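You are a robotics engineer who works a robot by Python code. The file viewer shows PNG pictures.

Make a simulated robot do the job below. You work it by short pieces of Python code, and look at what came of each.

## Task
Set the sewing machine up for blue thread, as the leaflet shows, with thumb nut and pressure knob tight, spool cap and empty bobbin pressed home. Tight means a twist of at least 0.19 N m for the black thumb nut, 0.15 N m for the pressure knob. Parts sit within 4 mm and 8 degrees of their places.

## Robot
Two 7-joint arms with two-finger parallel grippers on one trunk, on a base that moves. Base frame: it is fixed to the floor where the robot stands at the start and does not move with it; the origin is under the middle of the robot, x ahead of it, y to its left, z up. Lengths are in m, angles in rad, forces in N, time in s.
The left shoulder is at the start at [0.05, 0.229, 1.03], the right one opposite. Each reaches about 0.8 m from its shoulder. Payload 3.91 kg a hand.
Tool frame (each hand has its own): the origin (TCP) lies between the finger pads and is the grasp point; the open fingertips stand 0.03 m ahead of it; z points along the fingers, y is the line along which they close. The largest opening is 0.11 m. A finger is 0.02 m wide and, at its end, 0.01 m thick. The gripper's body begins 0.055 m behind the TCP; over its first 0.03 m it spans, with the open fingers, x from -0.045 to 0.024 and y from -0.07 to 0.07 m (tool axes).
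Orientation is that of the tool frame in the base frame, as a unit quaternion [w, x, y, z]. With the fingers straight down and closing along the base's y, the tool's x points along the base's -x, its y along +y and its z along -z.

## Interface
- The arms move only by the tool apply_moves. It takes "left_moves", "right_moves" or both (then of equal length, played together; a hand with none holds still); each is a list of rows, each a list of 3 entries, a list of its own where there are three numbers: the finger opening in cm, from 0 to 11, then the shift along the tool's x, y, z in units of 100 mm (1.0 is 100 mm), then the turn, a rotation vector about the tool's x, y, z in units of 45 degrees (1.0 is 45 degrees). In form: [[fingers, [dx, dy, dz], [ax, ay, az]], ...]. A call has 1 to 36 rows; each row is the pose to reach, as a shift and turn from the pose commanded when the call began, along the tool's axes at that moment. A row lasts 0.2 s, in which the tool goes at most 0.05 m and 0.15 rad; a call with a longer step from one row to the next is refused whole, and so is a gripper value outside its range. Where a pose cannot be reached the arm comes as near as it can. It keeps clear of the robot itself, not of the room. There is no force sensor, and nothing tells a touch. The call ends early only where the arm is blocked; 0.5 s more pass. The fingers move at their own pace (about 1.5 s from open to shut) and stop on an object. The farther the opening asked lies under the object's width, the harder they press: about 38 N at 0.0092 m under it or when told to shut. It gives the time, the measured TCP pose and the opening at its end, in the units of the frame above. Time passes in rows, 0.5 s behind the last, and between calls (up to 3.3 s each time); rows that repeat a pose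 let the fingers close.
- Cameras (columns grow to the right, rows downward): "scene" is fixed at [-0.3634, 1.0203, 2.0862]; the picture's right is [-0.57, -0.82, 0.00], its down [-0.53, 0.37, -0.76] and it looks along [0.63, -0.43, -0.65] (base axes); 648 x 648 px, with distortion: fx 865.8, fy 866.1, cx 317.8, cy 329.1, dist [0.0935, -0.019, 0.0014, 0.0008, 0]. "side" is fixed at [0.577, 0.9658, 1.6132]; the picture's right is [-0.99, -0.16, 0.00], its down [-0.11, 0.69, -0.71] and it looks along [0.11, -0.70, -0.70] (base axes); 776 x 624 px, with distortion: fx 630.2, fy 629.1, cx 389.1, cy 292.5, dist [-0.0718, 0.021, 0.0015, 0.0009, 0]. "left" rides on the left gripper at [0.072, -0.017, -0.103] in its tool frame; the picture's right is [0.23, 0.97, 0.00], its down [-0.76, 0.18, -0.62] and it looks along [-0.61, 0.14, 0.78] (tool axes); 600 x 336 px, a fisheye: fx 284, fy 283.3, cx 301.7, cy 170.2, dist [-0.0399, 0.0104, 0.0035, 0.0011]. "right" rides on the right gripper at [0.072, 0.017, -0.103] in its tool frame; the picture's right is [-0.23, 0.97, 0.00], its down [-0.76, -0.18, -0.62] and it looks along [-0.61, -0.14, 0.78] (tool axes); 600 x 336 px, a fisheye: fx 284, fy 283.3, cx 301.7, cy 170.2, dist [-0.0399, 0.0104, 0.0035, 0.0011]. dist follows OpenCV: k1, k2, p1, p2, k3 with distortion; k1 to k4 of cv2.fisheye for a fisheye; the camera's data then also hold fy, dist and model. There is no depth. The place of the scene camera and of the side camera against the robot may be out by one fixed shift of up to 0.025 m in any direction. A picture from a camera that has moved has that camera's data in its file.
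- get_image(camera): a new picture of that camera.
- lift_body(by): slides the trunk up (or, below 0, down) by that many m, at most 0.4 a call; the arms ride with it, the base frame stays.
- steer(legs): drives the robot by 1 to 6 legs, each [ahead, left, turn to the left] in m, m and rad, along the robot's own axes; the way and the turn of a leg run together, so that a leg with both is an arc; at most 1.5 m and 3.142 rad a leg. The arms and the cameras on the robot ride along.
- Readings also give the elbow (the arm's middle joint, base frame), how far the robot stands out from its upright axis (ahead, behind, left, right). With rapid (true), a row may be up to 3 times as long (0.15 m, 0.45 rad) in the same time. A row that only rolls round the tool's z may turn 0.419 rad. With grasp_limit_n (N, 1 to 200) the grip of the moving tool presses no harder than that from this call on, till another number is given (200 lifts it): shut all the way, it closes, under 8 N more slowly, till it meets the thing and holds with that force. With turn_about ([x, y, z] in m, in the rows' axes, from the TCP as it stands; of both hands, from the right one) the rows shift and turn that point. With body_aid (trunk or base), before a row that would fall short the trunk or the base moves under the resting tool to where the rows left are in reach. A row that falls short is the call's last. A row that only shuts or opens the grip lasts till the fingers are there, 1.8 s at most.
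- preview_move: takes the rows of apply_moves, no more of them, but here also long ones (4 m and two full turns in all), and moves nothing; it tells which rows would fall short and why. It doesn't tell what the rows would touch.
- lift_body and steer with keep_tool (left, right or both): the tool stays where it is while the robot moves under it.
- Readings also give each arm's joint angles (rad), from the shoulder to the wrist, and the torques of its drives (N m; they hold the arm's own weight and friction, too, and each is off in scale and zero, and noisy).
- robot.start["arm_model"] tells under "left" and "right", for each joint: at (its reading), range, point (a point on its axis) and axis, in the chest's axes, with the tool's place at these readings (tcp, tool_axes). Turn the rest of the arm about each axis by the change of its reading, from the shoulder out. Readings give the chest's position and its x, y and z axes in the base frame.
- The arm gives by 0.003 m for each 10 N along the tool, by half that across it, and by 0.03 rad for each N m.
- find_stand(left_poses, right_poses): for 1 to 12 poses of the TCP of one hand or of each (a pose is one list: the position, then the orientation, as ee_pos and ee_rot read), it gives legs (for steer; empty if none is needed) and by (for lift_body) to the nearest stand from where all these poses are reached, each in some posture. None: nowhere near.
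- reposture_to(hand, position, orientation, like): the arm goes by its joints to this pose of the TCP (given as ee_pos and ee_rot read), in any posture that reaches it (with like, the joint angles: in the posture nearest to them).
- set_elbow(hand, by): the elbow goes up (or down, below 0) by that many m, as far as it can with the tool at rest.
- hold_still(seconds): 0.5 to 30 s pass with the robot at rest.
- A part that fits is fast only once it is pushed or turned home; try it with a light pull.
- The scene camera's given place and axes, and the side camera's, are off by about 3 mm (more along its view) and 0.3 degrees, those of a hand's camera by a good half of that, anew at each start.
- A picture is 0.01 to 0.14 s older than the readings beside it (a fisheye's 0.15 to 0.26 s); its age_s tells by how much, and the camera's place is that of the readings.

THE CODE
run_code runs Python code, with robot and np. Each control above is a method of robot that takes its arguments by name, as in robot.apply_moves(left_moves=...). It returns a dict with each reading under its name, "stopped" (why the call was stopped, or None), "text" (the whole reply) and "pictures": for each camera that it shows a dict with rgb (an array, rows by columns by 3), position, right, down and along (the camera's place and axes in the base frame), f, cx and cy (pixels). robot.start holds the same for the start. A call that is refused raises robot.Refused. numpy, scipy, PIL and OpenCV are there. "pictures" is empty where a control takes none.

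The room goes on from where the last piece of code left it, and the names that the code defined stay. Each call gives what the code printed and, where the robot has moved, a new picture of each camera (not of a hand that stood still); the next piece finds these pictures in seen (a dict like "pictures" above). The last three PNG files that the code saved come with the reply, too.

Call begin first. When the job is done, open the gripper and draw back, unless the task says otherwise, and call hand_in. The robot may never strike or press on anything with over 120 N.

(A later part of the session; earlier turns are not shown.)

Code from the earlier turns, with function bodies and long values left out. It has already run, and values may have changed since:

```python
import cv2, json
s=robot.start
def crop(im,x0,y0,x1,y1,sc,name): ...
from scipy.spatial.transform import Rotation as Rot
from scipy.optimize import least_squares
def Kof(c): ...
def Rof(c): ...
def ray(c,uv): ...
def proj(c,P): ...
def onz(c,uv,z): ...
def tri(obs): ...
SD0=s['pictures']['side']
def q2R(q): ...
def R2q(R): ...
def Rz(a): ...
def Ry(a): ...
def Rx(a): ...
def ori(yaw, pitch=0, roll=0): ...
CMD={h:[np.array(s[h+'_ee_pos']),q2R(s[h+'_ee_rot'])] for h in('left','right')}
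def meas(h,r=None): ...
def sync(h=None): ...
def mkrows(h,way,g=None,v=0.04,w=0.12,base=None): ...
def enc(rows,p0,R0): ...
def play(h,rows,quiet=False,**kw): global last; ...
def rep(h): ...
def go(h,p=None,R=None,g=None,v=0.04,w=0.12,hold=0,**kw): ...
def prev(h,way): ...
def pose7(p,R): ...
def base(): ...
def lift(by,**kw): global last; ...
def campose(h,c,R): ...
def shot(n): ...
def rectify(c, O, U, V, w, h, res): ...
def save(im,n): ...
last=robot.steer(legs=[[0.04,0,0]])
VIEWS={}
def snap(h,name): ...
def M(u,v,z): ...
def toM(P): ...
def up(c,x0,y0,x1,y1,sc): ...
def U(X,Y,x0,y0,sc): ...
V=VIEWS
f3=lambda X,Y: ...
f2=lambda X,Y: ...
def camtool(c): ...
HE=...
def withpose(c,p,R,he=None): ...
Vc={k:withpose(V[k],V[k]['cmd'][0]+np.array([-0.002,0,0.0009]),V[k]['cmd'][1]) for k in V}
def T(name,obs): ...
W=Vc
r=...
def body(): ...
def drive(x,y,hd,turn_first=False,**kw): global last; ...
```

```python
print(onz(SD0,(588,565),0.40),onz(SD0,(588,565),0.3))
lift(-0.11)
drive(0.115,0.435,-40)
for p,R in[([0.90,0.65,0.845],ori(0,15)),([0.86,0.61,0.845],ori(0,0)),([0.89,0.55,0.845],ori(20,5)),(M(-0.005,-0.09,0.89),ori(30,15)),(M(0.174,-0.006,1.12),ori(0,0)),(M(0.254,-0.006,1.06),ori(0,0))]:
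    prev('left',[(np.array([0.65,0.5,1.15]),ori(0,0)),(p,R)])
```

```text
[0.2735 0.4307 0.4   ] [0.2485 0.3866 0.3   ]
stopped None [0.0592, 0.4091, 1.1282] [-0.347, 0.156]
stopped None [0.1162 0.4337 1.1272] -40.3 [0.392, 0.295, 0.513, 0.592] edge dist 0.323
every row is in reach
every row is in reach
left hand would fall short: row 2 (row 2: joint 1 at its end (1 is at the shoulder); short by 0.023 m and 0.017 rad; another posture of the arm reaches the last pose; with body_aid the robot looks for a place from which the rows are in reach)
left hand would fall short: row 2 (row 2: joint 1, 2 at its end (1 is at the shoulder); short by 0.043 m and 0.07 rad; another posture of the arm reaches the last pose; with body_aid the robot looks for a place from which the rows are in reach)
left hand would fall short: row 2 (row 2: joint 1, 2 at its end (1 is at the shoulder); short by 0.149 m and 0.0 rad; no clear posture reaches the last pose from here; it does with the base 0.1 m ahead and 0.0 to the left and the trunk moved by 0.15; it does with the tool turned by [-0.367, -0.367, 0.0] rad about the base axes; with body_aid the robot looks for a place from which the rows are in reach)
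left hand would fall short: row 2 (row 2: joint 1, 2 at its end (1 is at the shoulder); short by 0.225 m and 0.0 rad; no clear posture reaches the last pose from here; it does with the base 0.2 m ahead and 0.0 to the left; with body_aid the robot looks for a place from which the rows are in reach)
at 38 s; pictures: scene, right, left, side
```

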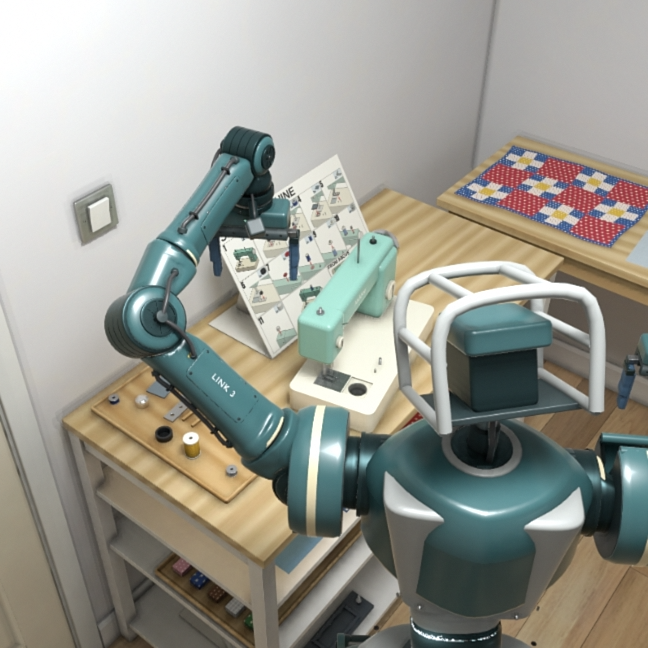

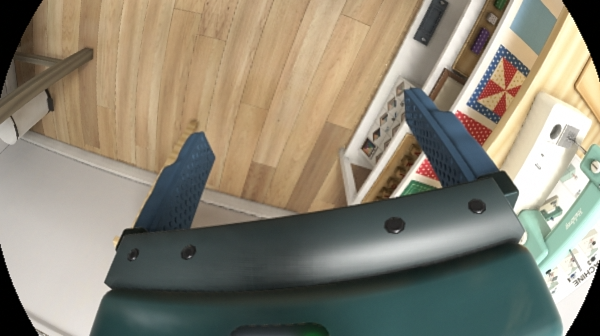

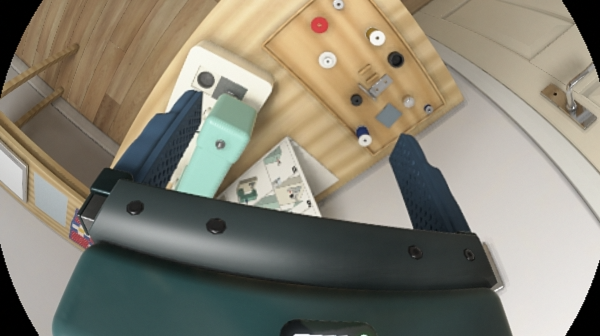

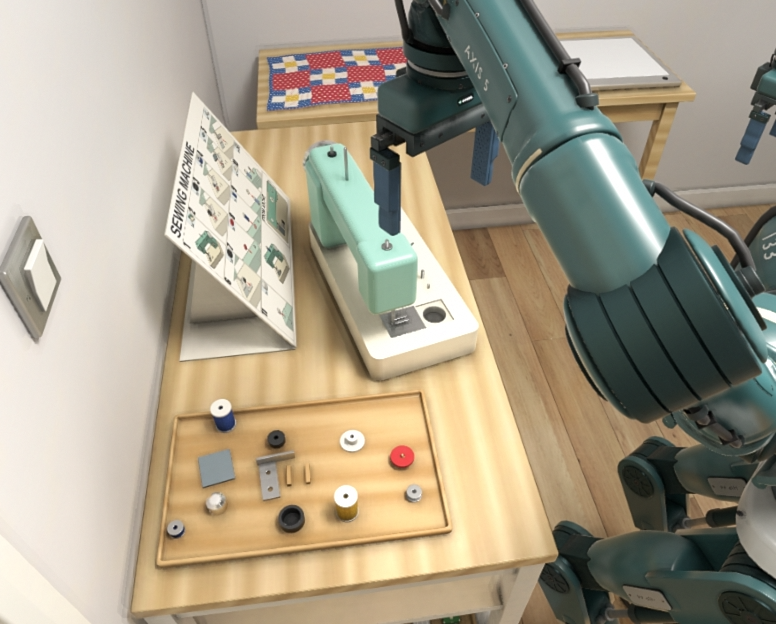

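```python
AM=s['arm_model']
def fk(h,q,chest=None):
    m=AM[h]; Rw=np.eye(3); tw=np.zeros(3); pts=[]
    for i in range(7):
        a=np.array(m['axis'][i]);a/=np.linalg.norm(a); pt=np.array(m['point'][i])
        pts.append(Rw@pt+tw)
        Ri=Rot.from_rotvec(a*(q[i]-m['at'][i])).as_matrix()
        tw=Rw@(pt-Ri@pt)+tw; Rw=Rw@Ri
    p=Rw@np.array(m['tcp'])+tw; R=Rw@np.array(m['tool_axes']).T
    b,hd=chest or body(); C=Rz(hd)
    return b+C@p,C@R,np.array([b+C@x for x in pts])
def ik(h,p,R,q0,chest=None,wq=1e-3):
    lo,hi=np.array(AM[h]['range']).T; q0=np.clip(q0,lo+1e-3,hi-1e-3)
    def f(q):
        pp,RR,_=fk(h,q,chest); return np.r_[(pp-p)*10,Rot.from_matrix(RR@R.T).as_rotvec(),wq*(q-q0)]
    r=least_squares(f,q0,bounds=(lo,hi)); return r.x,np.linalg.norm(r.fun[:6])
for h in('left','right'): print(fk(h,last[h+'_joint angles'])[0],last[h+'_ee_pos'])
for p,R in[([0.65,0.5,1.15],ori(0,0)),([0.90,0.65,0.845],ori(0,15)),([0.89,0.55,0.845],ori(20,5)),(M(-0.005,-0.09,0.89),ori(30,15))]:
    q,e=ik('left',np.array(p),R,np.array([1.3,1.0,1.9,1.3,-1.9,-1.4,-0.5]),wq=1e-2); print(np.round(q,2),round(e,4),fk('left',q)[2][3])
```

```text
[0.6032 0.4715 1.2681] [0.6033, 0.471, 1.2676]
[0.1271 0.0263 1.1111] [0.1255, 0.0283, 1.1107]
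[ 2.48 -0.4   1.95  1.78 -2.39 -1.48 -0.47] 0.0003 [0.376  0.3772 1.3542]
[ 1.57  0.41  1.98  0.94 -1.65 -1.04 -0.68] 0.0001 [0.6044 0.5036 1.1192]
[ 1.52  0.29  1.91  0.77 -1.78 -1.22  0.02] 0.0001 [0.5929 0.4679 1.1071]
[ 1.96 -0.4   2.57  1.24 -2.33 -1.29  0.84] 0.5681 [0.4397 0.314  1.2219]
at 38 s; pictures: none, as the robot has not moved
```

```python
QS=np.array([1.7,0.8,-1.9,1.3,1.8,-1.3,0.5])
for p,R in[([0.65,0.5,1.15],ori(0,0)),([0.90,0.65,0.845],ori(0,15)),([0.89,0.55,0.845],ori(20,5)),([0.62,0.49,0.845],ori(0,0)),(M(-0.005,-0.09,0.89),ori(30,15)),(M(-0.005,0,1.06),ori(0,0))]:
    q,e=ik('left',np.array(p),R,QS,wq=1e-2); print(np.round(q,2),round(e,4),fk('left',q)[2][3])
```

```text
[ 2.45  1.27 -1.91  1.78  1.93 -2.01  1.25] 0.0001 [0.5477 0.7493 1.2067]
[ 1.57  1.27 -1.98  0.94  1.72 -1.    0.38] 0.0 [0.5745 0.7257 1.1197]
[ 1.55  1.   -1.98  0.77  1.81 -1.21  0.8 ] 0.0001 [0.6044 0.6482 1.1159]
[ 1.65  1.43 -1.98  2.09  1.41 -1.28  1.38] 0.0002 [0.5469 0.7676 1.1244]
[ 1.74  0.53 -1.98  1.66  1.5  -1.42  2.35] 0.0003 [0.6026 0.5069 1.1671]
[ 2.04  0.73 -1.91  1.41  1.91 -1.61  1.33] 0.0001 [0.5953 0.5798 1.2307]
at 38 s; pictures: none, as the robot has not moved
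```

```python
def repost(h,p,R,q):
    global last
    last=robot.reposture_to(hand=h,position=[float(x) for x in p],orientation=R2q(R),like=[float(x) for x in q])
    print('stopped',last['stopped']); CMD[h]=[np.array(p,float),R.copy()]
    if last['stopped']: sync(h)
    rep(h)
p=np.array([0.68,0.57,1.16]);R=ori(-10,15)
q,e=ik('left',p,R,QS,wq=1e-2);print(q,e)
repost('left',p,R,q)
```

```text
[ 2.9425  1.4703 -2.2731  1.8726  1.6708 -2.0071  0.8705] 0.0005768079694518341
stopped None
left t=44 pos [0.6812 0.57   1.161 ] err mm [1.2 0.  1. ] rot err deg [-0.14  0.25 -0.2 ] w 0.1099 q [ 2.76  1.51 -2.1   1.89  1.64 -2.01  0.87]
at 44 s; pictures: scene, left, side
```

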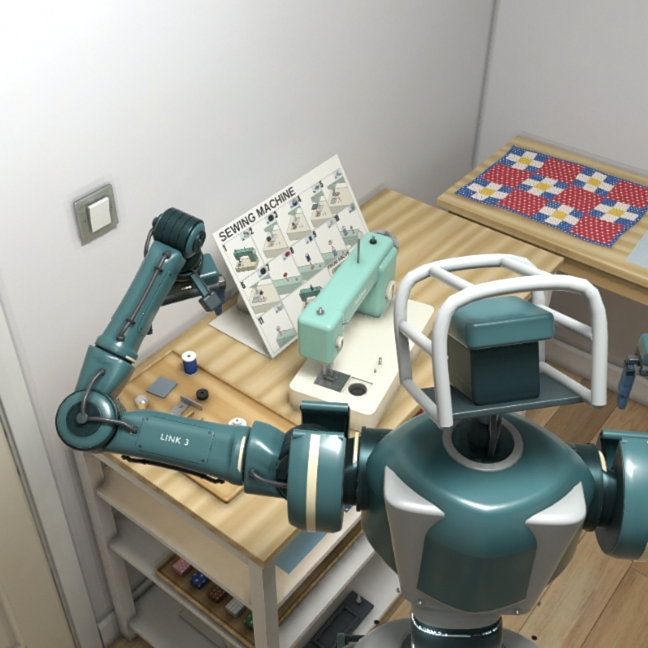

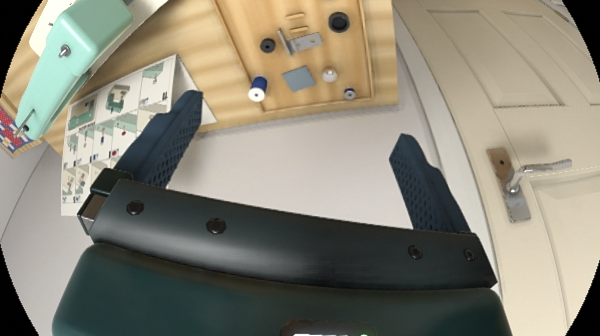

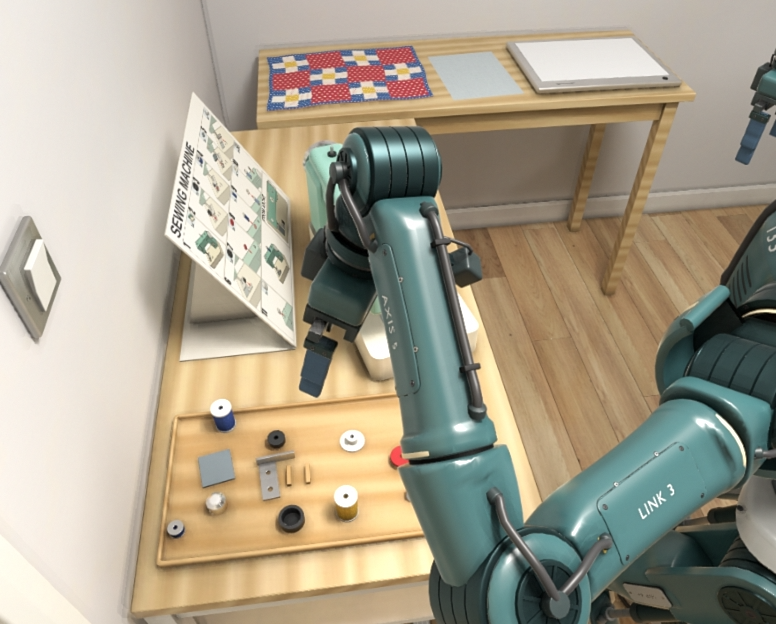

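```python
go('left',[0.66,0.52,1.0],ori(-55,0))
R=ori(35,62);p=campose('right',[0.385,0.30,1.07],R)
way=[(np.array([0.30,0.08,1.10]),ori(0,30)),(p,R)]
r=prev('right',way)
if 'every row' in r['text']:
    play('right',mkrows('right',way+[(p,R)]))
    c=snap('right','g1'); save(up(c,150,0,450,200,4),'a.png')
```

```text
left t=46 pos [0.66   0.5202 0.999 ] err mm [ 0.   0.2 -1. ] rot err deg [ 0.15  0.05 -0.44] w 0.1099 q [ 2.39  1.49 -2.26  1.99  1.68 -1.67  0.22]
every row is in reach
right t=50 pos [0.499  0.3541 1.0836] err mm [ 2.1 -3.5 -1.6] rot err deg [ 0.22 -0.04  0.14] w 0.1099 q [ 1.81  0.19 -1.66  2.02  0.91 -0.57  1.02]
at 50 s; pictures: scene, right, left, side, a.png
```

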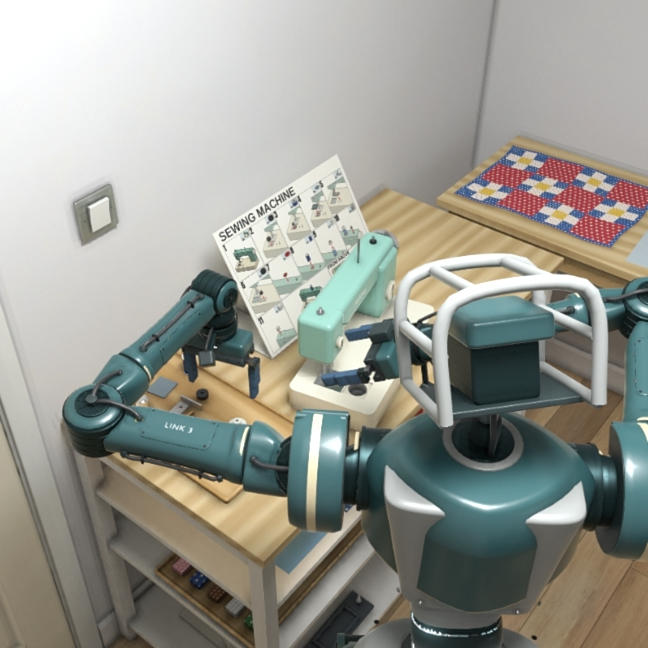

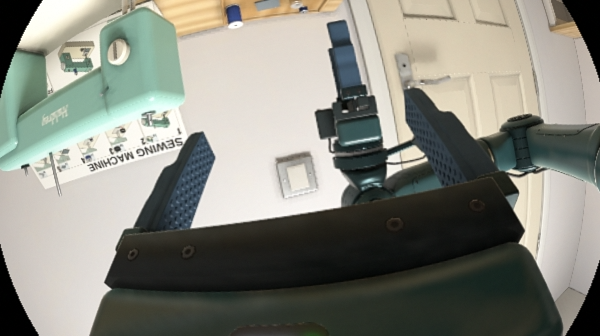

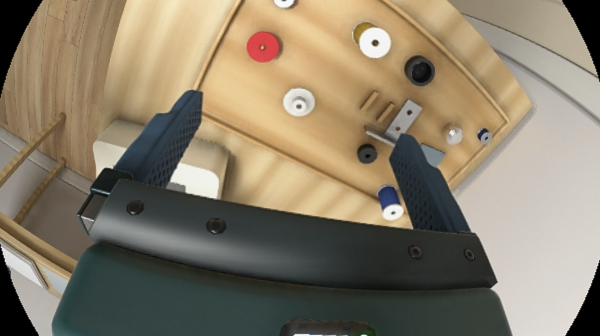

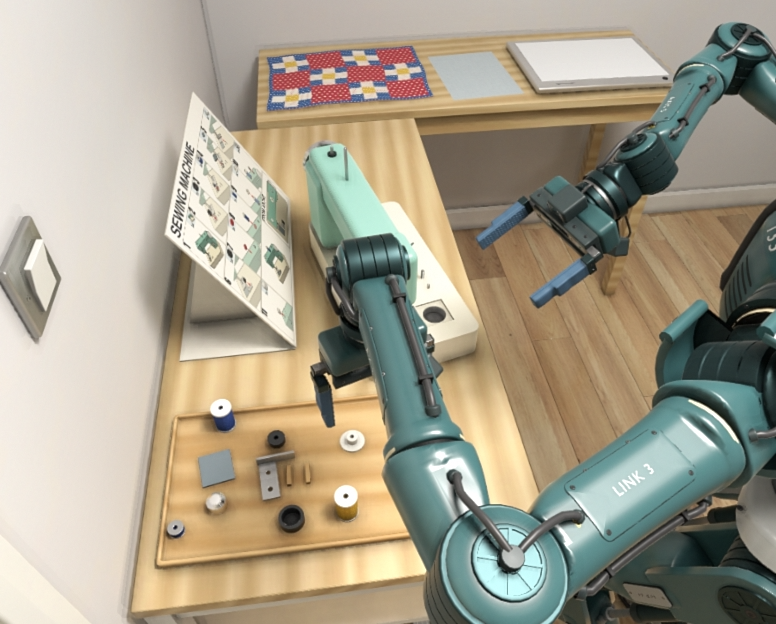

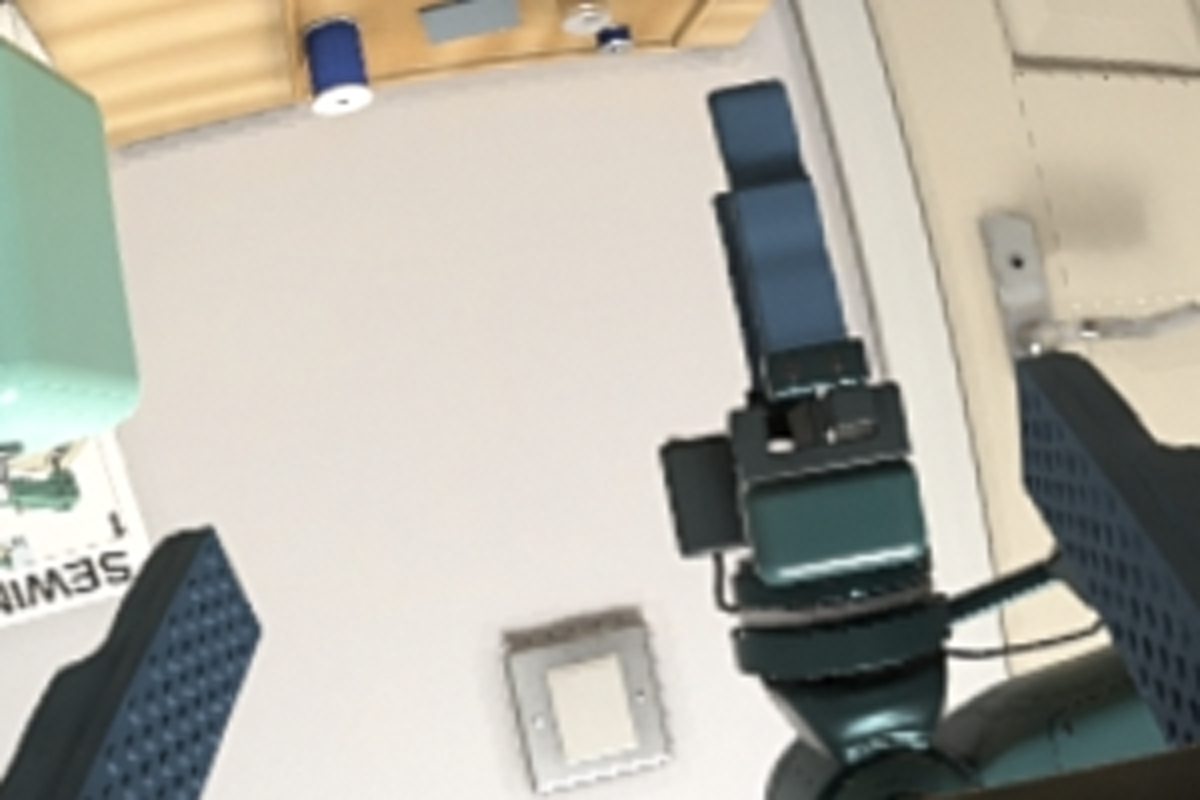

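```python
def grid(im,x0,y0,res,step=0.01,sx=1,sy=1,col=(255,0,0)):
    im=im.copy(); H,Wd=im.shape[:2]; ov=im.copy()
    for ax,(o,sg,n) in enumerate([(x0,sx,Wd),(y0,sy,H)]):
        a,b=sorted([o,o+sg*n*res])
        for k in range(int(np.ceil(a/step)),int(np.floor(b/step))+1):
            t=int(round((k*step-o)*sg/res-.5))
            if ax==0: cv2.line(ov,(t,0),(t,H),col,1)
            else: cv2.line(ov,(0,t),(Wd,t),col,1)
    im=cv2.addWeighted(ov,0.3,im,0.7,0)
    for ax,(o,sg,n) in enumerate([(x0,sx,Wd),(y0,sy,H)]):
        a,b=sorted([o,o+sg*n*res]); m=max(1,int(np.ceil(38/(step/res))))
        for k in range(int(np.ceil(a/step)),int(np.floor(b/step))+1):
            if k%m: continue
            t=int(round((k*step-o)*sg/res-.5))
            cv2.putText(im,'%d'%round(k*step*1e3),(t+1,11) if ax==0 else (1,t-2),0,0.38,(200,0,120),1,cv2.LINE_AA)
    return im
pl,Rl=meas('left')
A=grid(rectify(VIEWS['g1'],pl+Rl@np.array([-0.08,0,-0.24]),Rl[:,0],Rl[:,2],0.2,0.29,0.0004),-0.08,-0.24,0.0004)
go('left',[0.66,0.52,1.03],ori(35,0),g=2.2,hold=4)
c=snap('right','g2'); pl,Rl=meas('left')
B=grid(rectify(c,pl+Rl@np.array([0,-0.1,-0.24]),Rl[:,1],Rl[:,2],0.2,0.29,0.0004),-0.1,-0.24,0.0004)
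save(np.hstack([A,B]),'a.png')
```

```text
left t=53 pos [0.6597 0.5209 1.03  ] err mm [-0.3  0.9  0. ] rot err deg [ 0.22  0.07 -0.2 ] w 0.0223 q [ 2.32  1.48 -2.09  1.96  1.72 -1.76  1.79]
at 53 s; pictures: scene, left, side, a.png
```

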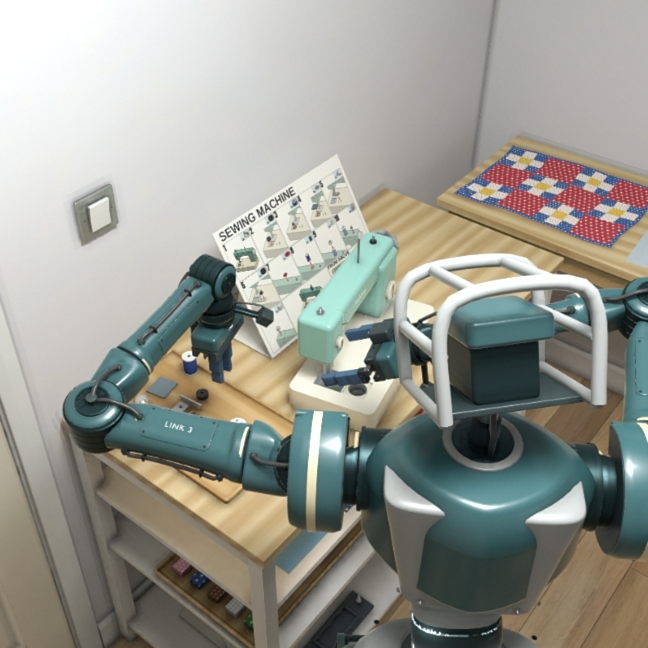

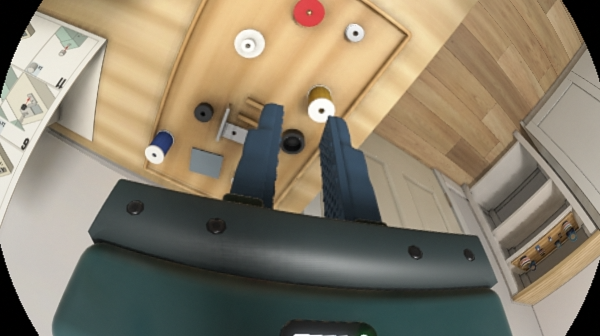

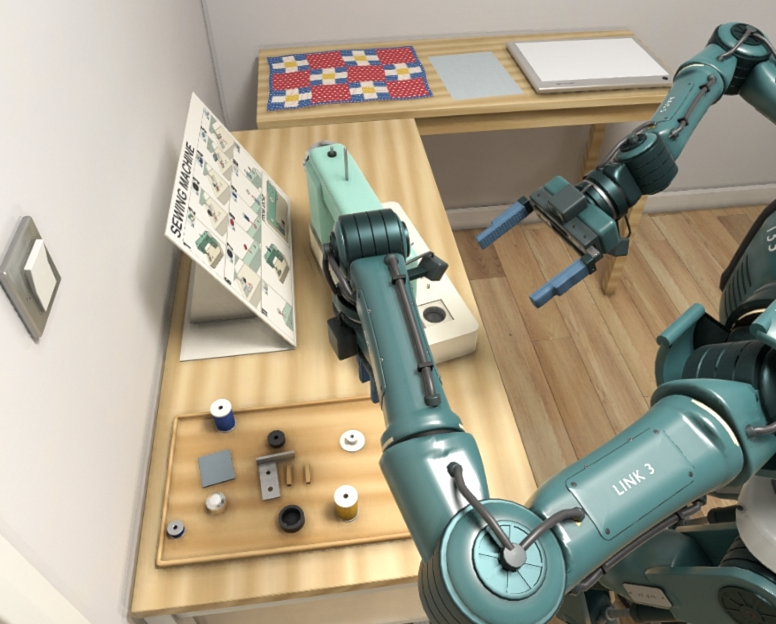

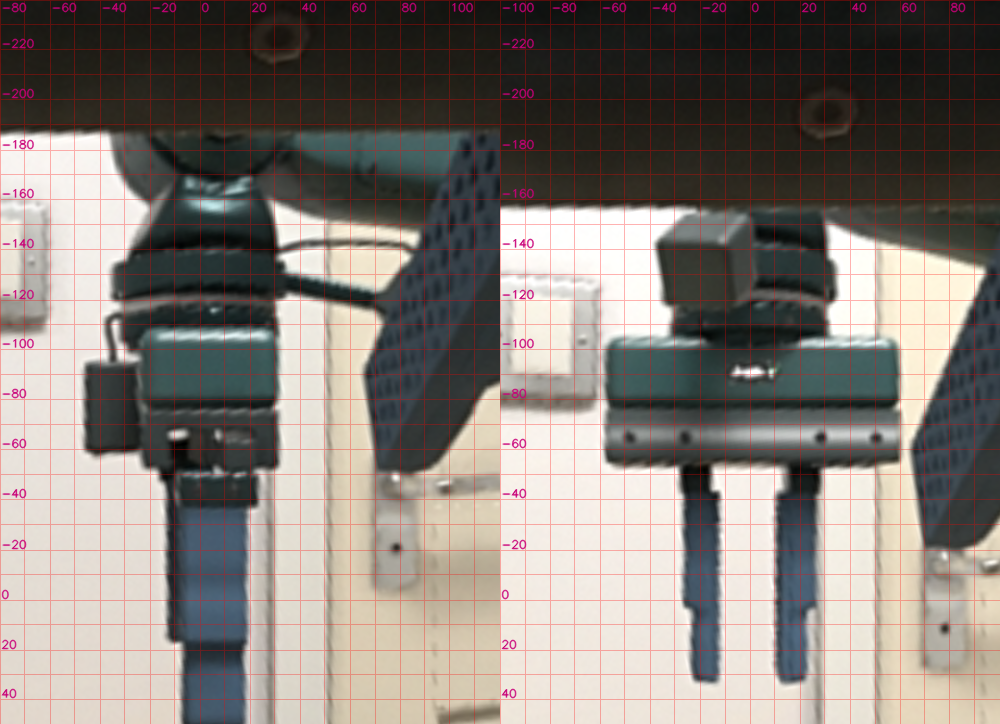

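```python
go('right',[0.33,0.08,1.10],ori(10,30),quiet=True)
def snap(h,name,n=3):
    cs=[shot(h) for i in range(n)]; c=dict(cs[0]); c['rgb']=np.clip(np.round(np.mean([x['rgb'] for x in cs],0)),0,255).astype(np.uint8)
    c['tcp']=meas(h); c['cmd']=[CMD[h][0].copy(),CMD[h][1].copy()]; c['hand']=h; c['w']=last[h+'_gripper_width']; c['q']=last[h+'_joint angles']; VIEWS[name]=c; return c
go('left',[0.66,0.53,0.97],ori(20,0),g=11,hold=4,quiet=True)
plan=[([0.63,0.53,0.93],17,0),([0.72,0.55,0.93],17,0),([0.80,0.56,0.92],17,0),([0.85,0.59,0.92],10,8),([0.82,0.56,0.93],-40,0),([0.80,0.52,0.93],-90,0),([0.72,0.52,0.93],-90,0),([0.72,0.55,0.95],-30,15),([0.74,0.58,0.93],60,0),([0.82,0.58,0.93],80,0),([0.76,0.56,1.0],30,-5)]
for i,(p,y,pt) in enumerate(plan):
    r=go('left',p,ori(y,pt),hold=2)
    if r['stopped']: break
    snap('left','y%d'%i)
ks=[k for k in VIEWS if k[0]=='y']
ims=[VIEWS[k]['rgb'][0:230,70:530] for k in ks]
while len(ims)%3: ims.append(ims[0]*0)
save(np.vstack([np.hstack(ims[i:i+3]) for i in range(0,len(ims),3)]),'a.png')
```

```text
left t=58 pos [0.6304 0.5299 0.9291] err mm [ 0.4 -0.1 -0.9] rot err deg [0.23 0.03 0.14] w 0.1098 q [ 2.12  1.6  -2.17  2.12  1.53 -1.54  1.53]
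left t=59 pos [0.7201 0.5516 0.9299] err mm [ 0.1  1.6 -0.1] rot err deg [-0.  -0.  -0.2] w 0.1098 q [ 2.06  1.49 -2.15  1.76  1.59 -1.48  1.26]
left t=60 pos [0.8011 0.5612 0.9192] err mm [ 1.1  1.2 -0.8] rot err deg [-0.  -0.  -0.2] w 0.1098 q [ 1.94  1.31 -2.14  1.36  1.71 -1.38  1.01]
left t=61 pos [0.8501 0.5902 0.9201] err mm [0.1 0.2 0.1] rot err deg [ 0.11 -0.16  0.12] w 0.1098 q [ 1.9   1.29 -2.12  1.22  1.64 -1.28  0.79]
left t=64 pos [0.8194 0.5597 0.9307] err mm [-0.6 -0.3  0.7] rot err deg [-0.04 -0.11 -0.13] w 0.1098 q [ 1.85  1.26 -2.02  1.25  1.71 -1.43 -0.04]
left t=66 pos [0.7997 0.5196 0.9292] err mm [-0.3 -0.4 -0.8] rot err deg [ 0.   -0.16 -0.  ] w 0.1098 q [ 1.83  1.23 -1.98  1.35  1.69 -1.42 -0.78]
left t=67 pos [0.7211 0.5198 0.9303] err mm [ 1.1 -0.2  0.3] rot err deg [ 0.   -0.16  0.08] w 0.1098 q [ 1.86  1.41 -1.96  1.75  1.6  -1.46 -0.54]
left t=69 pos [0.7207 0.5501 0.95  ] err mm [0.7 0.1 0. ] rot err deg [-0.01  0.02 -0.04] w 0.1098 q [ 1.85  1.66 -1.84  1.95  1.43 -1.36  0.49]
left t=72 pos [0.7406 0.581  0.9304] err mm [0.6 1.  0.4] rot err deg [-0.11  0.2   0.26] w 0.1098 q [ 1.72  1.53 -1.77  1.67  1.58 -1.52  1.89]
left t=73 pos [0.8204 0.5803 0.9301] err mm [0.4 0.3 0.1] rot err deg [-0.24  0.1  -0.23] w 0.1098 q [ 1.67  1.32 -1.77  1.24  1.63 -1.48  2.02]
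left t=76 pos [0.7608 0.5607 0.9996] err mm [ 0.8  0.7 -0.4] rot err deg [ 0.14  0.02 -0.21] w 0.1098 q [ 1.76  1.41 -1.63  1.49  1.67 -1.72  1.32]
at 76 s; pictures: scene, right, left, side, a.png
```

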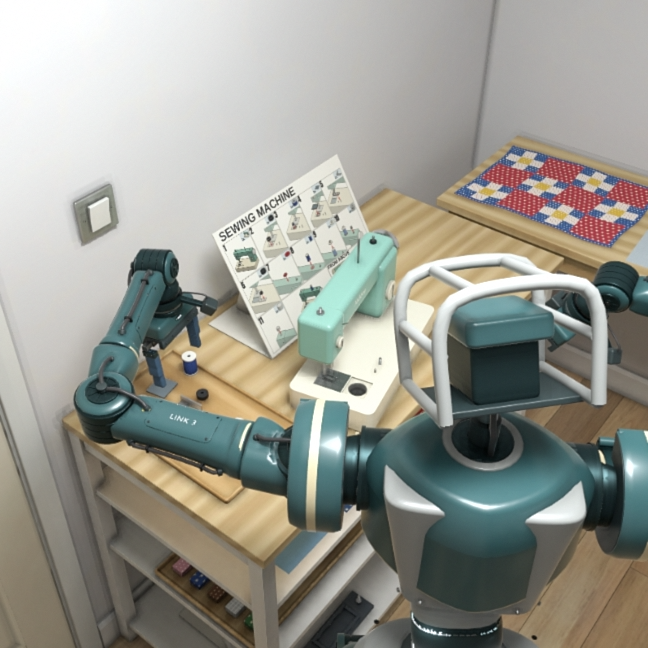

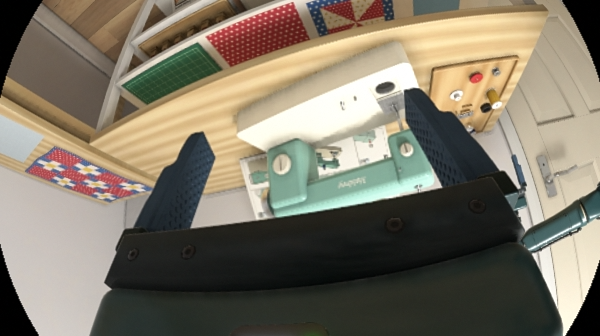

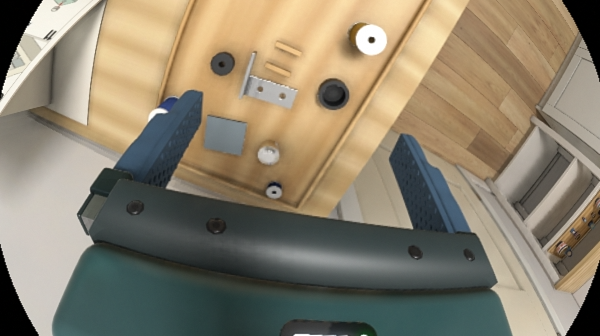

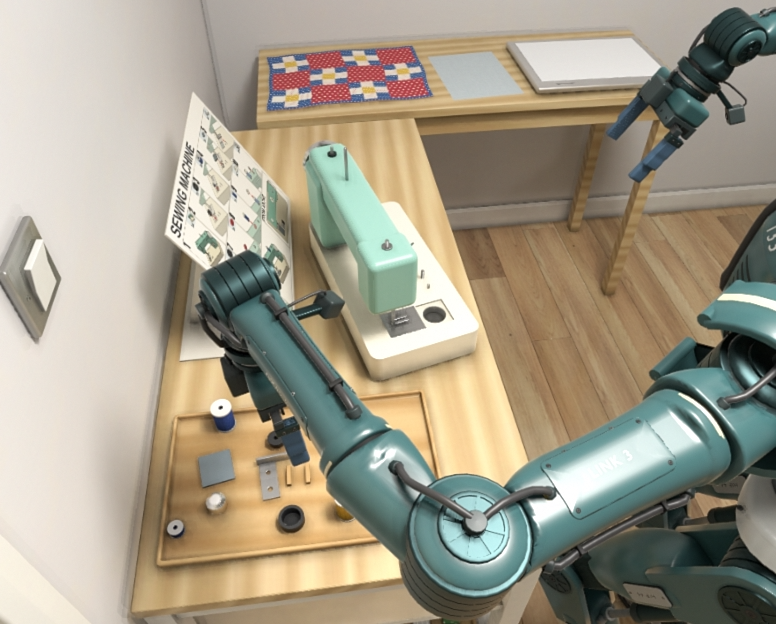

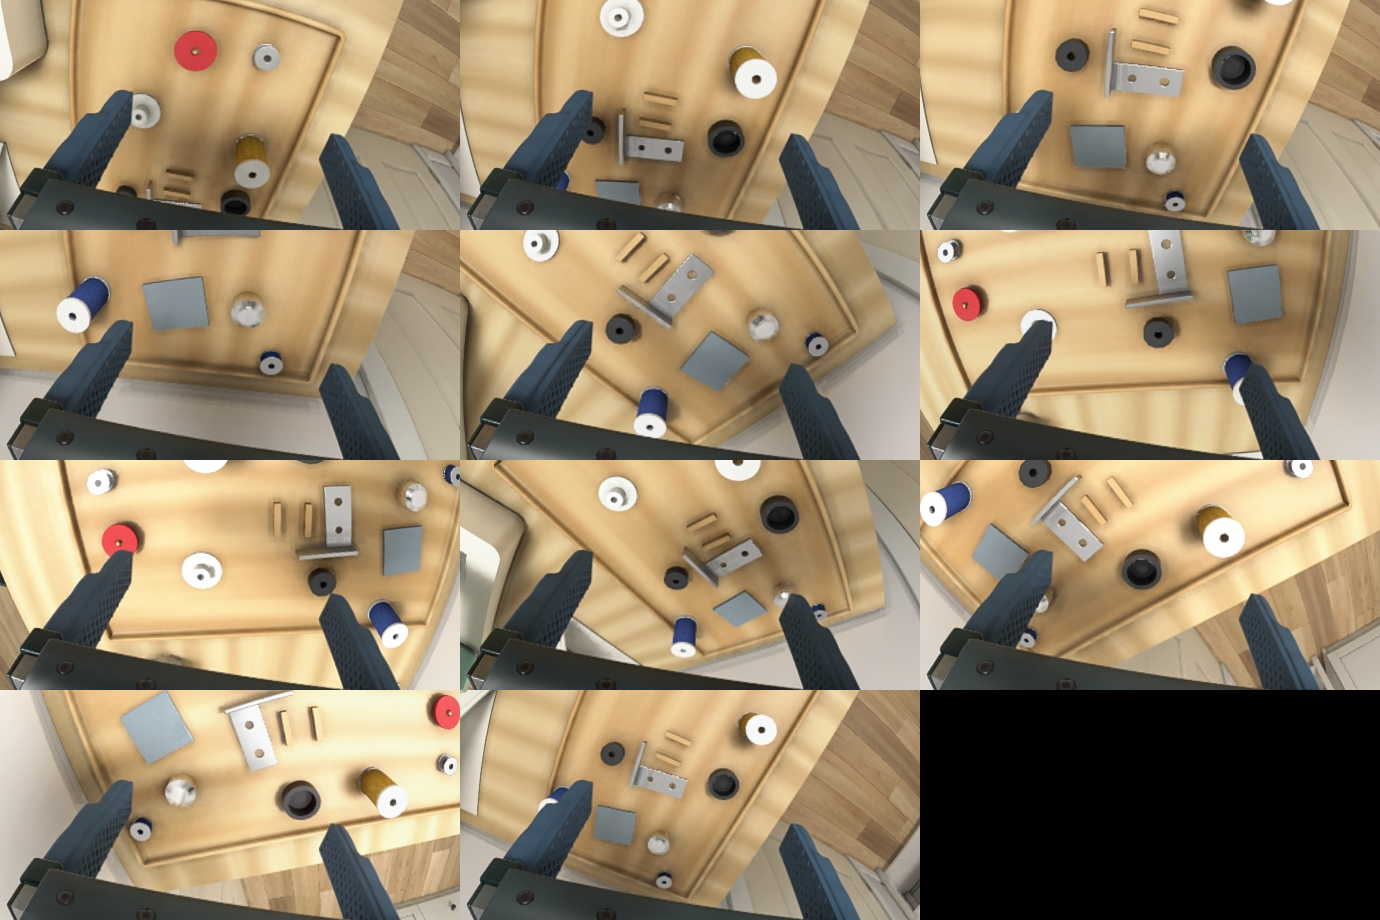

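```python
ks=['y%d'%i for i in range(11)]
HE['left']=(np.mean([camtool(V[k])[0] for k in ks],0),Rot.from_matrix([camtool(V[k])[1] for k in ks]).mean().as_matrix()); print(HE['left'][0])
def mont(X,Y):
    i=int(Y//230)*3+int(X//460); return V['y%d'%i],(X%460+70,Y%230)
obs={'red':[(195,51),(966,305),(119,543),(449,713)],'ebob':[(267,57),(945,252),(98,483),(1302,467),(450,765)],
'yel':[(252,174),(756,79),(1224,538),(393,802),(761,730)],'blue':[(72,315),(650,427),(395,636),(684,651),(933,508)],
'cap':[(618,18),(538,243),(200,576),(616,496)],'nut':[(1071,55),(619,330),(1158,333),(322,582),(676,579),(612,754)],
'bbob':[(1175,204),(271,365),(818,346),(140,831),(664,882)],'case':[(726,139),(1235,68),(780,514),(1142,571),(301,801),(724,784)],
'knob':[(1161,161),(248,311),(765,326),(180,792),(659,845)],'gh1':[(641,148),(1131,77),(671,297),(339,530),(249,725),(650,779)],'gh2':[(668,150),(1165,82),(692,273),(338,502),(259,753),(671,786)]}
PT={k:T(k,[mont(*x) for x in v]) for k,v in obs.items()}
def topview(c,P,half=0.025,res=0.00025,ang=0):
    ex=Rz(ang)@np.array([0,-1.,0]); ey=Rz(ang)@np.array([-1.,0,0])
    return rectify(c,np.array(P)-half*ex-half*ey,ex,ey,2*half+1e-9,2*half+1e-9,res)
rows=[]
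for k in ['red','ebob','cap','nut','bbob','case','knob','blue']:
    r=[cv2.resize(topview(mont(*x)[0],PT[k]),(160,160)) for x in obs[k]]
    r+=[r[0]*0]*(6-len(r)); rows.append(np.hstack(r))
save(np.vstack(rows),'a.png')
```

```text
[ 0.0728 -0.017  -0.1035]
red [0.6286 0.4957 0.8165] M [-0.2082  0.0527  0.8165] [[-0.2, 1.9], [-1.6, -0.2], [-0.8, -2.0], [-0.7, -3.0]]
ebob [0.6045 0.547  0.815 ] M [-0.2647  0.0576  0.815 ] [[0.1, 1.4], [-0.6, -0.4], [-0.9, -2.2], [-1.6, -1.6], [0.6, -1.3]]
yel [0.6887 0.5849 0.8484] M [-0.2554  0.1494  0.8484] [[1.1, 1.5], [1.8, -0.5], [-0.7, -0.6], [0.1, -1.9], [-0.3, 0.0]]
blue [0.8933 0.4792 0.8503] M [-0.0616  0.2737  0.8503] [[-0.2, 0.4], [-0.7, -2.1], [0.7, -1.2], [-0.8, 0.3], [-1.7, 0.8]]
cap [0.7051 0.4756 0.8125] M [-0.1526  0.109   0.8125] [[-0.7, -0.6], [-0.2, -1.4], [1.7, -2.3], [-1.9, 1.5]]
nut [0.8102 0.4965 0.818 ] M [-0.1181  0.2105  0.818 ] [[-1.0, -0.2], [0.9, -3.1], [-0.2, 0.2], [0.3, -0.3], [-0.2, 1.1], [-1.0, 0.3]]
bbob [0.9013 0.6464 0.8198] M [-0.2023  0.3642  0.8198] [[-0.5, 0.1], [0.1, 0.2], [0.2, -1.3], [0.7, -0.0], [-0.9, 0.6]]
case [0.7574 0.61   0.8154] M [-0.2428  0.2215  0.8154] [[2.5, 0.7], [-1.4, -1.0], [0.7, 0.2], [-0.4, -0.5], [1.0, -1.0], [-0.7, 0.8]]
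knob [0.8614 0.6057 0.8206] M [-0.1871  0.3094  0.8206] [[-0.5, 0.4], [0.4, 1.3], [-0.6, -2.1], [0.5, -0.3], [-0.8, 0.4]]
gh1 [0.808  0.5467 0.8128] M [-0.1627  0.2336  0.8128] [[1.4, 1.2], [-0.9, 0.7], [-0.2, -1.7], [-0.3, -0.8], [0.9, -2.1], [-1.2, 0.5]]
gh2 [0.7983 0.5703 0.8122] M [-0.188   0.2371  0.8122] [[1.1, 1.6], [-2.4, -0.7], [-0.4, -0.8], [-0.0, -1.4], [0.7, -1.5], [-0.0, 0.5]]
at 76 s; pictures: a.png
```

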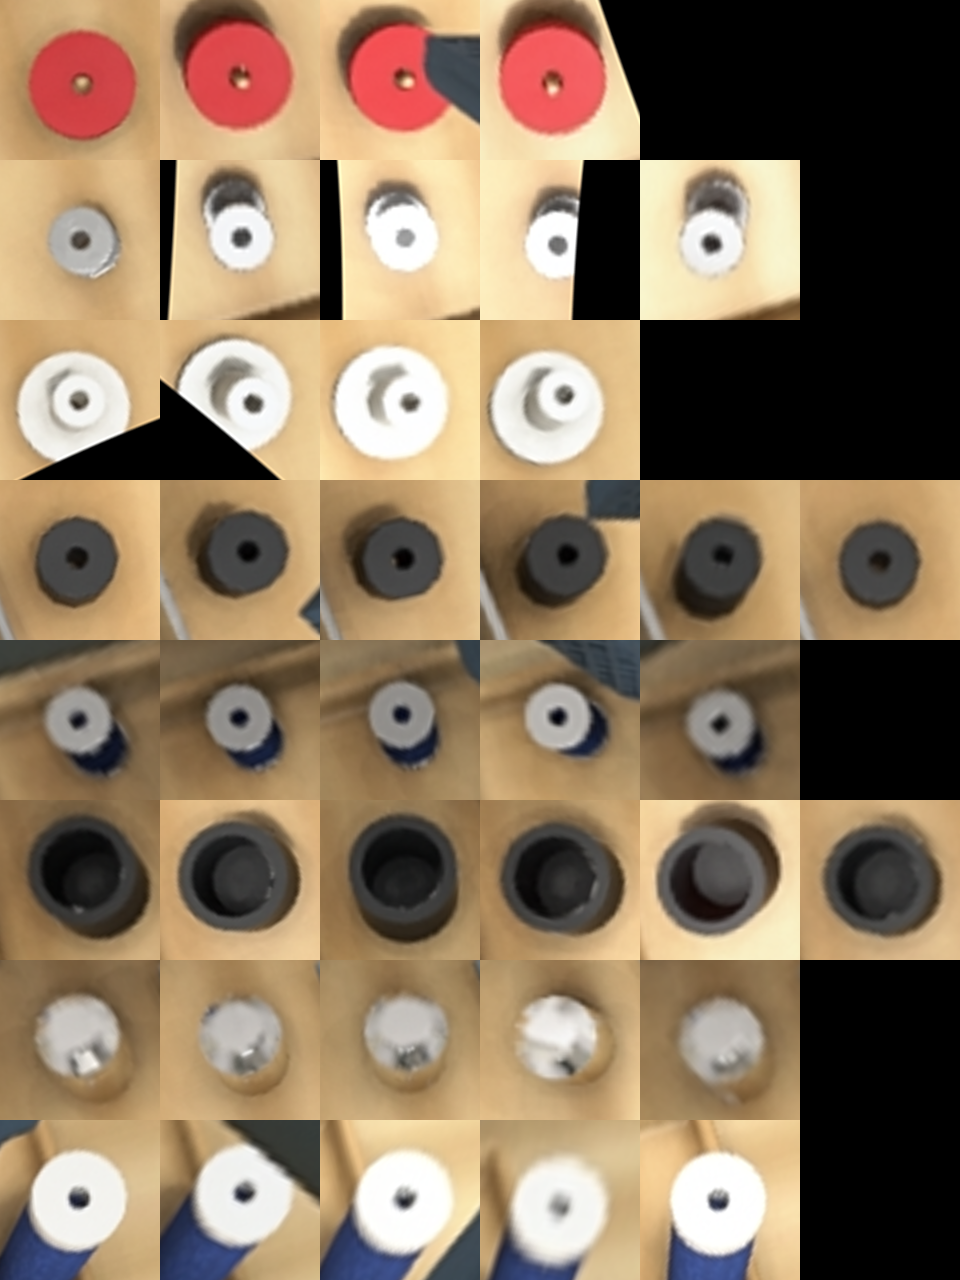

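```python
from scipy.ndimage import map_coordinates, gaussian_filter1d
def samp(c,P):
    uv=proj(c,P.reshape(-1,3)); im=c.setdefault('f32',c['rgb'].astype(np.float32))
    out=np.stack([map_coordinates(im[...,k],[uv[:,1],uv[:,0]],order=3 if False else 1,mode='constant',cval=np.nan) for k in range(3)],-1)
    return out.reshape(P.shape[:-1]+(3,))
def edgepts(c,P0,Nn,span=0.002,pol=0,ch=None,thr=6):
    # P0 points, Nn unit normals; returns offsets and strengths. pol=+1: brighter outward
    t=np.arange(-span-0.0006,span+0.00061,0.0001)
    I=samp(c,P0[:,None,:]+t[None,:,None]*Nn[:,None,:])
    ok=~np.isnan(I).any((1,2)); I=np.nan_to_num(I)
    G=gaussian_filter1d(I,3.0,axis=1,order=1,mode='nearest')*10
    if ch is not None: S=G@np.array(ch,float)*(pol or 1); S=S if pol else np.abs(S)
    elif pol: S=G.mean(-1)*pol
    else: S=np.linalg.norm(G,axis=-1)/3**.5
    S=S[:,6:-6]; t=t[6:-6]; j=S.argmax(1); m=S.max(1)
    ok&=(j>0)&(j<len(t)-1)&(m>thr)
    off=np.zeros(len(j))
    for i in range(len(j)):
        a=b=j[i]
        while a>0 and S[i,a-1]>0.6*m[i] and S[i,a-1]<=S[i,a]+1e-9: a-=1
        while b<len(t)-1 and S[i,b+1]>0.6*m[i] and S[i,b+1]<=S[i,b]+1e-9: b+=1
        w=S[i,a:b+1]-0.6*m[i]+1e-9; off[i]=(w*t[a:b+1]).sum()/w.sum()
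    return off,m,ok
def fitcirc(c,P,r,span=0.002,pol=0,ch=None,arcs=None,fixr=False,it=3,thr=6):
    P=np.array(P,float)
    a=np.radians(np.concatenate([np.arange(x,y,5) for x,y in (arcs or [(0,360)])]))
    Nn=np.c_[np.cos(a),np.sin(a),0*a]
    for i in range(it):
        off,m,ok=edgepts(c,P+r*Nn,Nn,span if i==0 else min(span,0.0012),pol,ch,thr)
        if ok.sum()<6: return None
        E=(P+(r+off)[:,None]*Nn)[ok]
        f=lambda x:(np.linalg.norm(E[:,:2]-x[:2],axis=1)-(r if fixr else x[2]))*1e3
        sol=least_squares(f,np.r_[P[:2],r],loss='cauchy',f_scale=0.15,x_scale=1e-3)
        P[:2]=sol.x[:2]; r=r if fixr else sol.x[2]
    res=f(sol.x)
    return dict(P=P,r=r,rms=np.median(np.abs(res)),frac=(np.abs(res)<0.3).sum()/len(a),E=E,uv=proj(c,P))
def darkcenter(c,P,r=0.003,R=0.004):
    im=topview(c,P,0.012,0.0002).astype(np.float32).mean(-1)
    yy,xx=np.mgrid[-25:26,-25:26]*0.0002; d=np.hypot(xx,yy)
    k=(d<r*0.8)/(d<r*0.8).sum()-((d>r*1.15)&(d<r*1.6))/((d>r*1.15)&(d<r*1.6)).sum()
    s_=cv2.filter2D(im,-1,k.astype(np.float32)); n=int(R/0.0002); sub=s_[60-n:60+n,60-n:60+n]
    iy,ix=np.unravel_index(sub.argmin(),sub.shape)
    return np.array(P)+np.array([-(iy-n+.5),-(ix-n+.5),0])*0.0002
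OB=[]
RR={'yel':0.0147,'blue':0.0147,'ebob':0.0102,'bbob':0.0102}
for k in ['yel','blue','ebob','bbob','cap','nut']:
    for x in obs[k]:
        c,uv=mont(*x); vn=[n for n in ks if V[n] is c][0]
        P=darkcenter(c,onz(c,uv,PT[k][2]))
        h=fitcirc(c,P,0.003,0.0015,pol=1,thr=3)
        o=fitcirc(c,P,RR[k],0.0015,pol=(-1 if k!='ebob' else 0),ch=[0,0,1]) if k in RR else None
        print(k,vn,h and (np.round(h['r']*1e3,2),round(h['frac'],2)),o and (np.round(o['r']*1e3,2),round(o['frac'],2),np.round((o['P']-h['P'])[:2]*1e3,2)))
        if o and o['frac']>0.75: OB.append((k,vn,o['uv']))
        elif h and h['frac']>0.6: OB.append((k,vn,h['uv']))
```

```text
yel y0 (np.float64(3.14), np.float64(1.0)) (np.float64(15.39), np.float64(0.67), array([-0.66, -0.58]))
yel y1 (np.float64(3.25), np.float64(1.0)) (np.float64(15.04), np.float64(1.0), array([-0.04, -0.15]))
yel y8 (np.float64(3.25), np.float64(1.0)) (np.float64(15.26), np.float64(0.97), array([ 0.02, -0.05]))
yel y9 (np.float64(3.13), np.float64(0.96)) (np.float64(15.26), np.float64(0.76), array([ 0.19, -0.35]))
yel y10 (np.float64(3.1), np.float64(0.93)) (np.float64(15.02), np.float64(0.99), array([ 0.12, -0.09]))
blue y3 (np.float64(3.27), np.float64(0.94)) (np.float64(14.89), np.float64(0.76), array([-0.2,  0.1]))
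blue y4 (np.float64(3.0), np.float64(0.92)) (np.float64(15.05), np.float64(0.53), array([-0.54,  0.28]))
blue y6 (np.float64(3.2), np.float64(0.82)) (np.float64(15.16), np.float64(0.61), array([-0.55,  0.13]))
blue y7 (np.float64(2.92), np.float64(0.74)) (np.float64(14.98), np.float64(0.58), array([-0.55,  0.11]))
blue y8 (np.float64(3.3), np.float64(0.86)) (np.float64(14.93), np.float64(0.72), array([-0.28,  0.05]))
ebob y0 (np.float64(2.91), np.float64(1.0)) (np.float64(10.1), np.float64(0.74), array([ 0.01, -0.39]))
ebob y5 (np.float64(3.06), np.float64(0.99)) (np.float64(9.86), np.float64(0.6), array([0.3 , 0.04]))
ebob y6 (np.float64(2.89), np.float64(0.99)) (np.float64(10.36), np.float64(0.78), array([-0.01,  0.15]))
ebob y8 (np.float64(2.99), np.float64(0.96)) (np.float64(10.34), np.float64(0.58), array([ 0.23, -0.2 ]))
ebob y9 (np.float64(2.93), np.float64(0.94)) (np.float64(9.68), np.float64(0.76), array([ 0.61, -0.09]))
bbob y2 (np.float64(2.55), np.float64(0.85)) (np.float64(10.12), np.float64(0.85), array([ 0.11, -0.05]))
bbob y3 (np.float64(2.64), np.float64(1.0)) (np.float64(10.17), np.float64(0.94), array([-0.01, -0.02]))
bbob y4 (np.float64(2.64), np.float64(0.97)) (np.float64(10.17), np.float64(0.86), array([-0.08,  0.03]))
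bbob y9 (np.float64(2.64), np.float64(0.99)) (np.float64(10.19), np.float64(0.88), array([0.03, 0.02]))
bbob y10 (np.float64(2.57), np.float64(0.81)) (np.float64(10.2), np.float64(0.82), array([-0.02, -0.13]))
cap y1 (np.float64(2.93), np.float64(1.0)) None
cap y4 (np.float64(2.88), np.float64(0.88)) None
cap y6 (np.float64(2.82), np.float64(0.99)) None
cap y7 (np.float64(2.85), np.float64(0.97)) None
nut y2 (np.float64(3.36), np.float64(0.86)) None
nut y4 (np.float64(3.24), np.float64(1.0)) None
nut y5 (np.float64(3.21), np.float64(0.83)) None
nut y6 (np.float64(3.06), np.float64(0.9)) None
nut y7 (np.float64(2.93), np.float64(0.85)) None
nut y10 (np.float64(3.01), np.float64(0.76)) None
at 76 s; pictures: none, as the robot has not moved
```

```python
OB=[]
for k in ['yel','blue','ebob','bbob','cap','nut','gh1','gh2']:
    for x in obs[k]:
        c,uv=mont(*x); vn=[n for n in ks if V[n] is c][0]
        if k[:2]=='gh': h=fitcirc(c,onz(c,uv,PT[k][2]),0.0036,0.002,pol=1,ch=[-.3,0,1],thr=3)
        else: h=fitcirc(c,darkcenter(c,onz(c,uv,PT[k][2])),0.003,0.0015,pol=1,thr=3)
        if k[:2]=='gh': print(k,vn,h and (round(h['r']*1e3,2),round(h['frac'],2)))
        if h and h['frac']>0.65: OB.append((k,vn,h['uv']))
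def fitrect(c,P,ang,a,b,span=0.002,pol=0,ch=None,sides=(0,1,2,3),fix=False,it=3,frac=0.8,thr=5):
    # a: half size along ang, b: half size across
    x=np.r_[P[0],P[1],np.radians(ang),a,b]; z=P[2]
    def geo(x):
        e=np.array([np.cos(x[2]),np.sin(x[2]),0]);f=np.array([-e[1],e[0],0]); A,B=(a,b) if fix else x[3:5]
        return np.array([x[0],x[1],z]),[(e,A,f,B),(f,B,-e,A),(-e,A,-f,B),(-f,B,e,A)]
    for i in range(it):
        C,S=geo(x); Es=[]
        for sd in sides:
            n,d,t,l=S[sd]; P0=C+n*d+np.linspace(-l*frac,l*frac,25)[:,None]*t; Nn=np.tile(n,(25,1))
            off,m,ok=edgepts(c,P0,Nn,span if i==0 else min(span,0.0012),pol,ch,thr); Es.append((sd,(P0+off[:,None]*Nn)[ok]))
        def f(x):
            C,S=geo(x); return np.concatenate([(E-C)@S[sd][0]-S[sd][1] for sd,E in Es]+[(x[3:5]-[a,b])*0.02])*1e3
        x=least_squares(f,x,loss='cauchy',f_scale=0.15,x_scale=[1e-3,1e-3,.05,1e-3,1e-3]).x
    C,S=geo(x); r=f(x)
    cor=np.array([C+S[i][0]*S[i][1]+S[i][2]*S[i][3] for i in range(4)])
    return dict(P=C,ang=np.degrees(x[2]),a=S[0][1],b=S[1][1],frac=(np.abs(r[:-2])<0.3).sum()/(25*len(sides)),cor=cor,n=[len(E) for _,E in Es])
pc=[T('pc',[mont(*a),mont(*b)]) for a,b in[((1071,125),(143,282)),((1125,126),(202,277)),((1126,167),(209,325)),((1074,166),(150,331))]]
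pc=np.array([onz(*mont(*a),0.809) for a in[(1071,125),(1125,126),(1126,167),(1074,166)]]); d=pc[3]-pc[0]; print(pc.mean(0),np.degrees(np.arctan2(d[1],d[0])),np.linalg.norm(d),np.linalg.norm(pc[1]-pc[0]))
for vn in['y2','y3','y4','y5','y6','y7','y9','y10']:
    h=fitrect(V[vn],pc.mean(0),np.degrees(np.arctan2(d[1],d[0])),0.021,0.023,0.004,pol=1,ch=[1,0,-1])
    print(vn,h['P'],round(h['ang'],2),round(h['a']*2e3,2),round(h['b']*2e3,2),h['frac'])
    if h['frac']>0.8 and vn!='y9':
        for i in range(4): OB.append(('pc%d'%i,vn,proj(V[vn],h['cor'][i]))); PT['pc%d'%i]=h['cor'][i]
```

```text
gh1 y1 (np.float64(2.89), np.float64(0.89))
gh1 y2 (np.float64(3.15), np.float64(1.0))
gh1 y4 (np.float64(3.23), np.float64(0.92))
gh1 y6 (np.float64(3.1), np.float64(0.97))
gh1 y9 (np.float64(3.41), np.float64(1.0))
gh1 y10 (np.float64(3.06), np.float64(0.93))
gh2 y1 (np.float64(3.42), np.float64(0.88))
gh2 y2 (np.float64(3.64), np.float64(0.83))
gh2 y4 (np.float64(3.86), np.float64(0.94))
gh2 y6 (np.float64(3.48), np.float64(1.0))
gh2 y9 (np.float64(3.89), np.float64(0.93))
gh2 y10 (np.float64(3.38), np.float64(0.88))
pc [0.8698 0.5211 0.814 ] M [-0.1096  0.2744  0.814 ] [[0.1, -0.1], [-0.1, 0.1]]
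pc [0.8518 0.5637 0.8088] M [-0.1555  0.28    0.8088] [[-0.7, 0.4], [0.8, -0.5]]
pc [0.8875 0.5833 0.8146] M [-0.1547  0.3208  0.8146] [[-0.6, 0.4], [0.7, -0.5]]
pc [0.9085 0.5388 0.8185] M [-0.1056  0.3167  0.8185] [[-0.8, 0.7], [0.9, -0.9]]
[0.8826 0.5525 0.809 ] 24.2093937846431 0.04621909750408704 0.0484459500061362
y2 [0.8827 0.552  0.809 ] 27.55 46.53 49.64 1.0
y3 [0.8832 0.5515 0.809 ] 27.64 45.87 49.44 1.0
y4 [0.8845 0.55   0.809 ] 27.91 45.9 49.75 1.0
y5 [0.883  0.5506 0.809 ] 27.64 45.66 49.53 1.0
y6 [0.8833 0.5498 0.809 ] 27.48 46.54 49.79 1.0
y7 [0.8816 0.551  0.809 ] 27.49 46.59 49.62 1.0
y9 [0.8828 0.5527 0.809 ] 27.62 45.54 49.18 1.0
y10 [0.8815 0.5512 0.809 ] 27.56 46.21 49.32 1.0
at 76 s; pictures: none, as the robot has not moved
```

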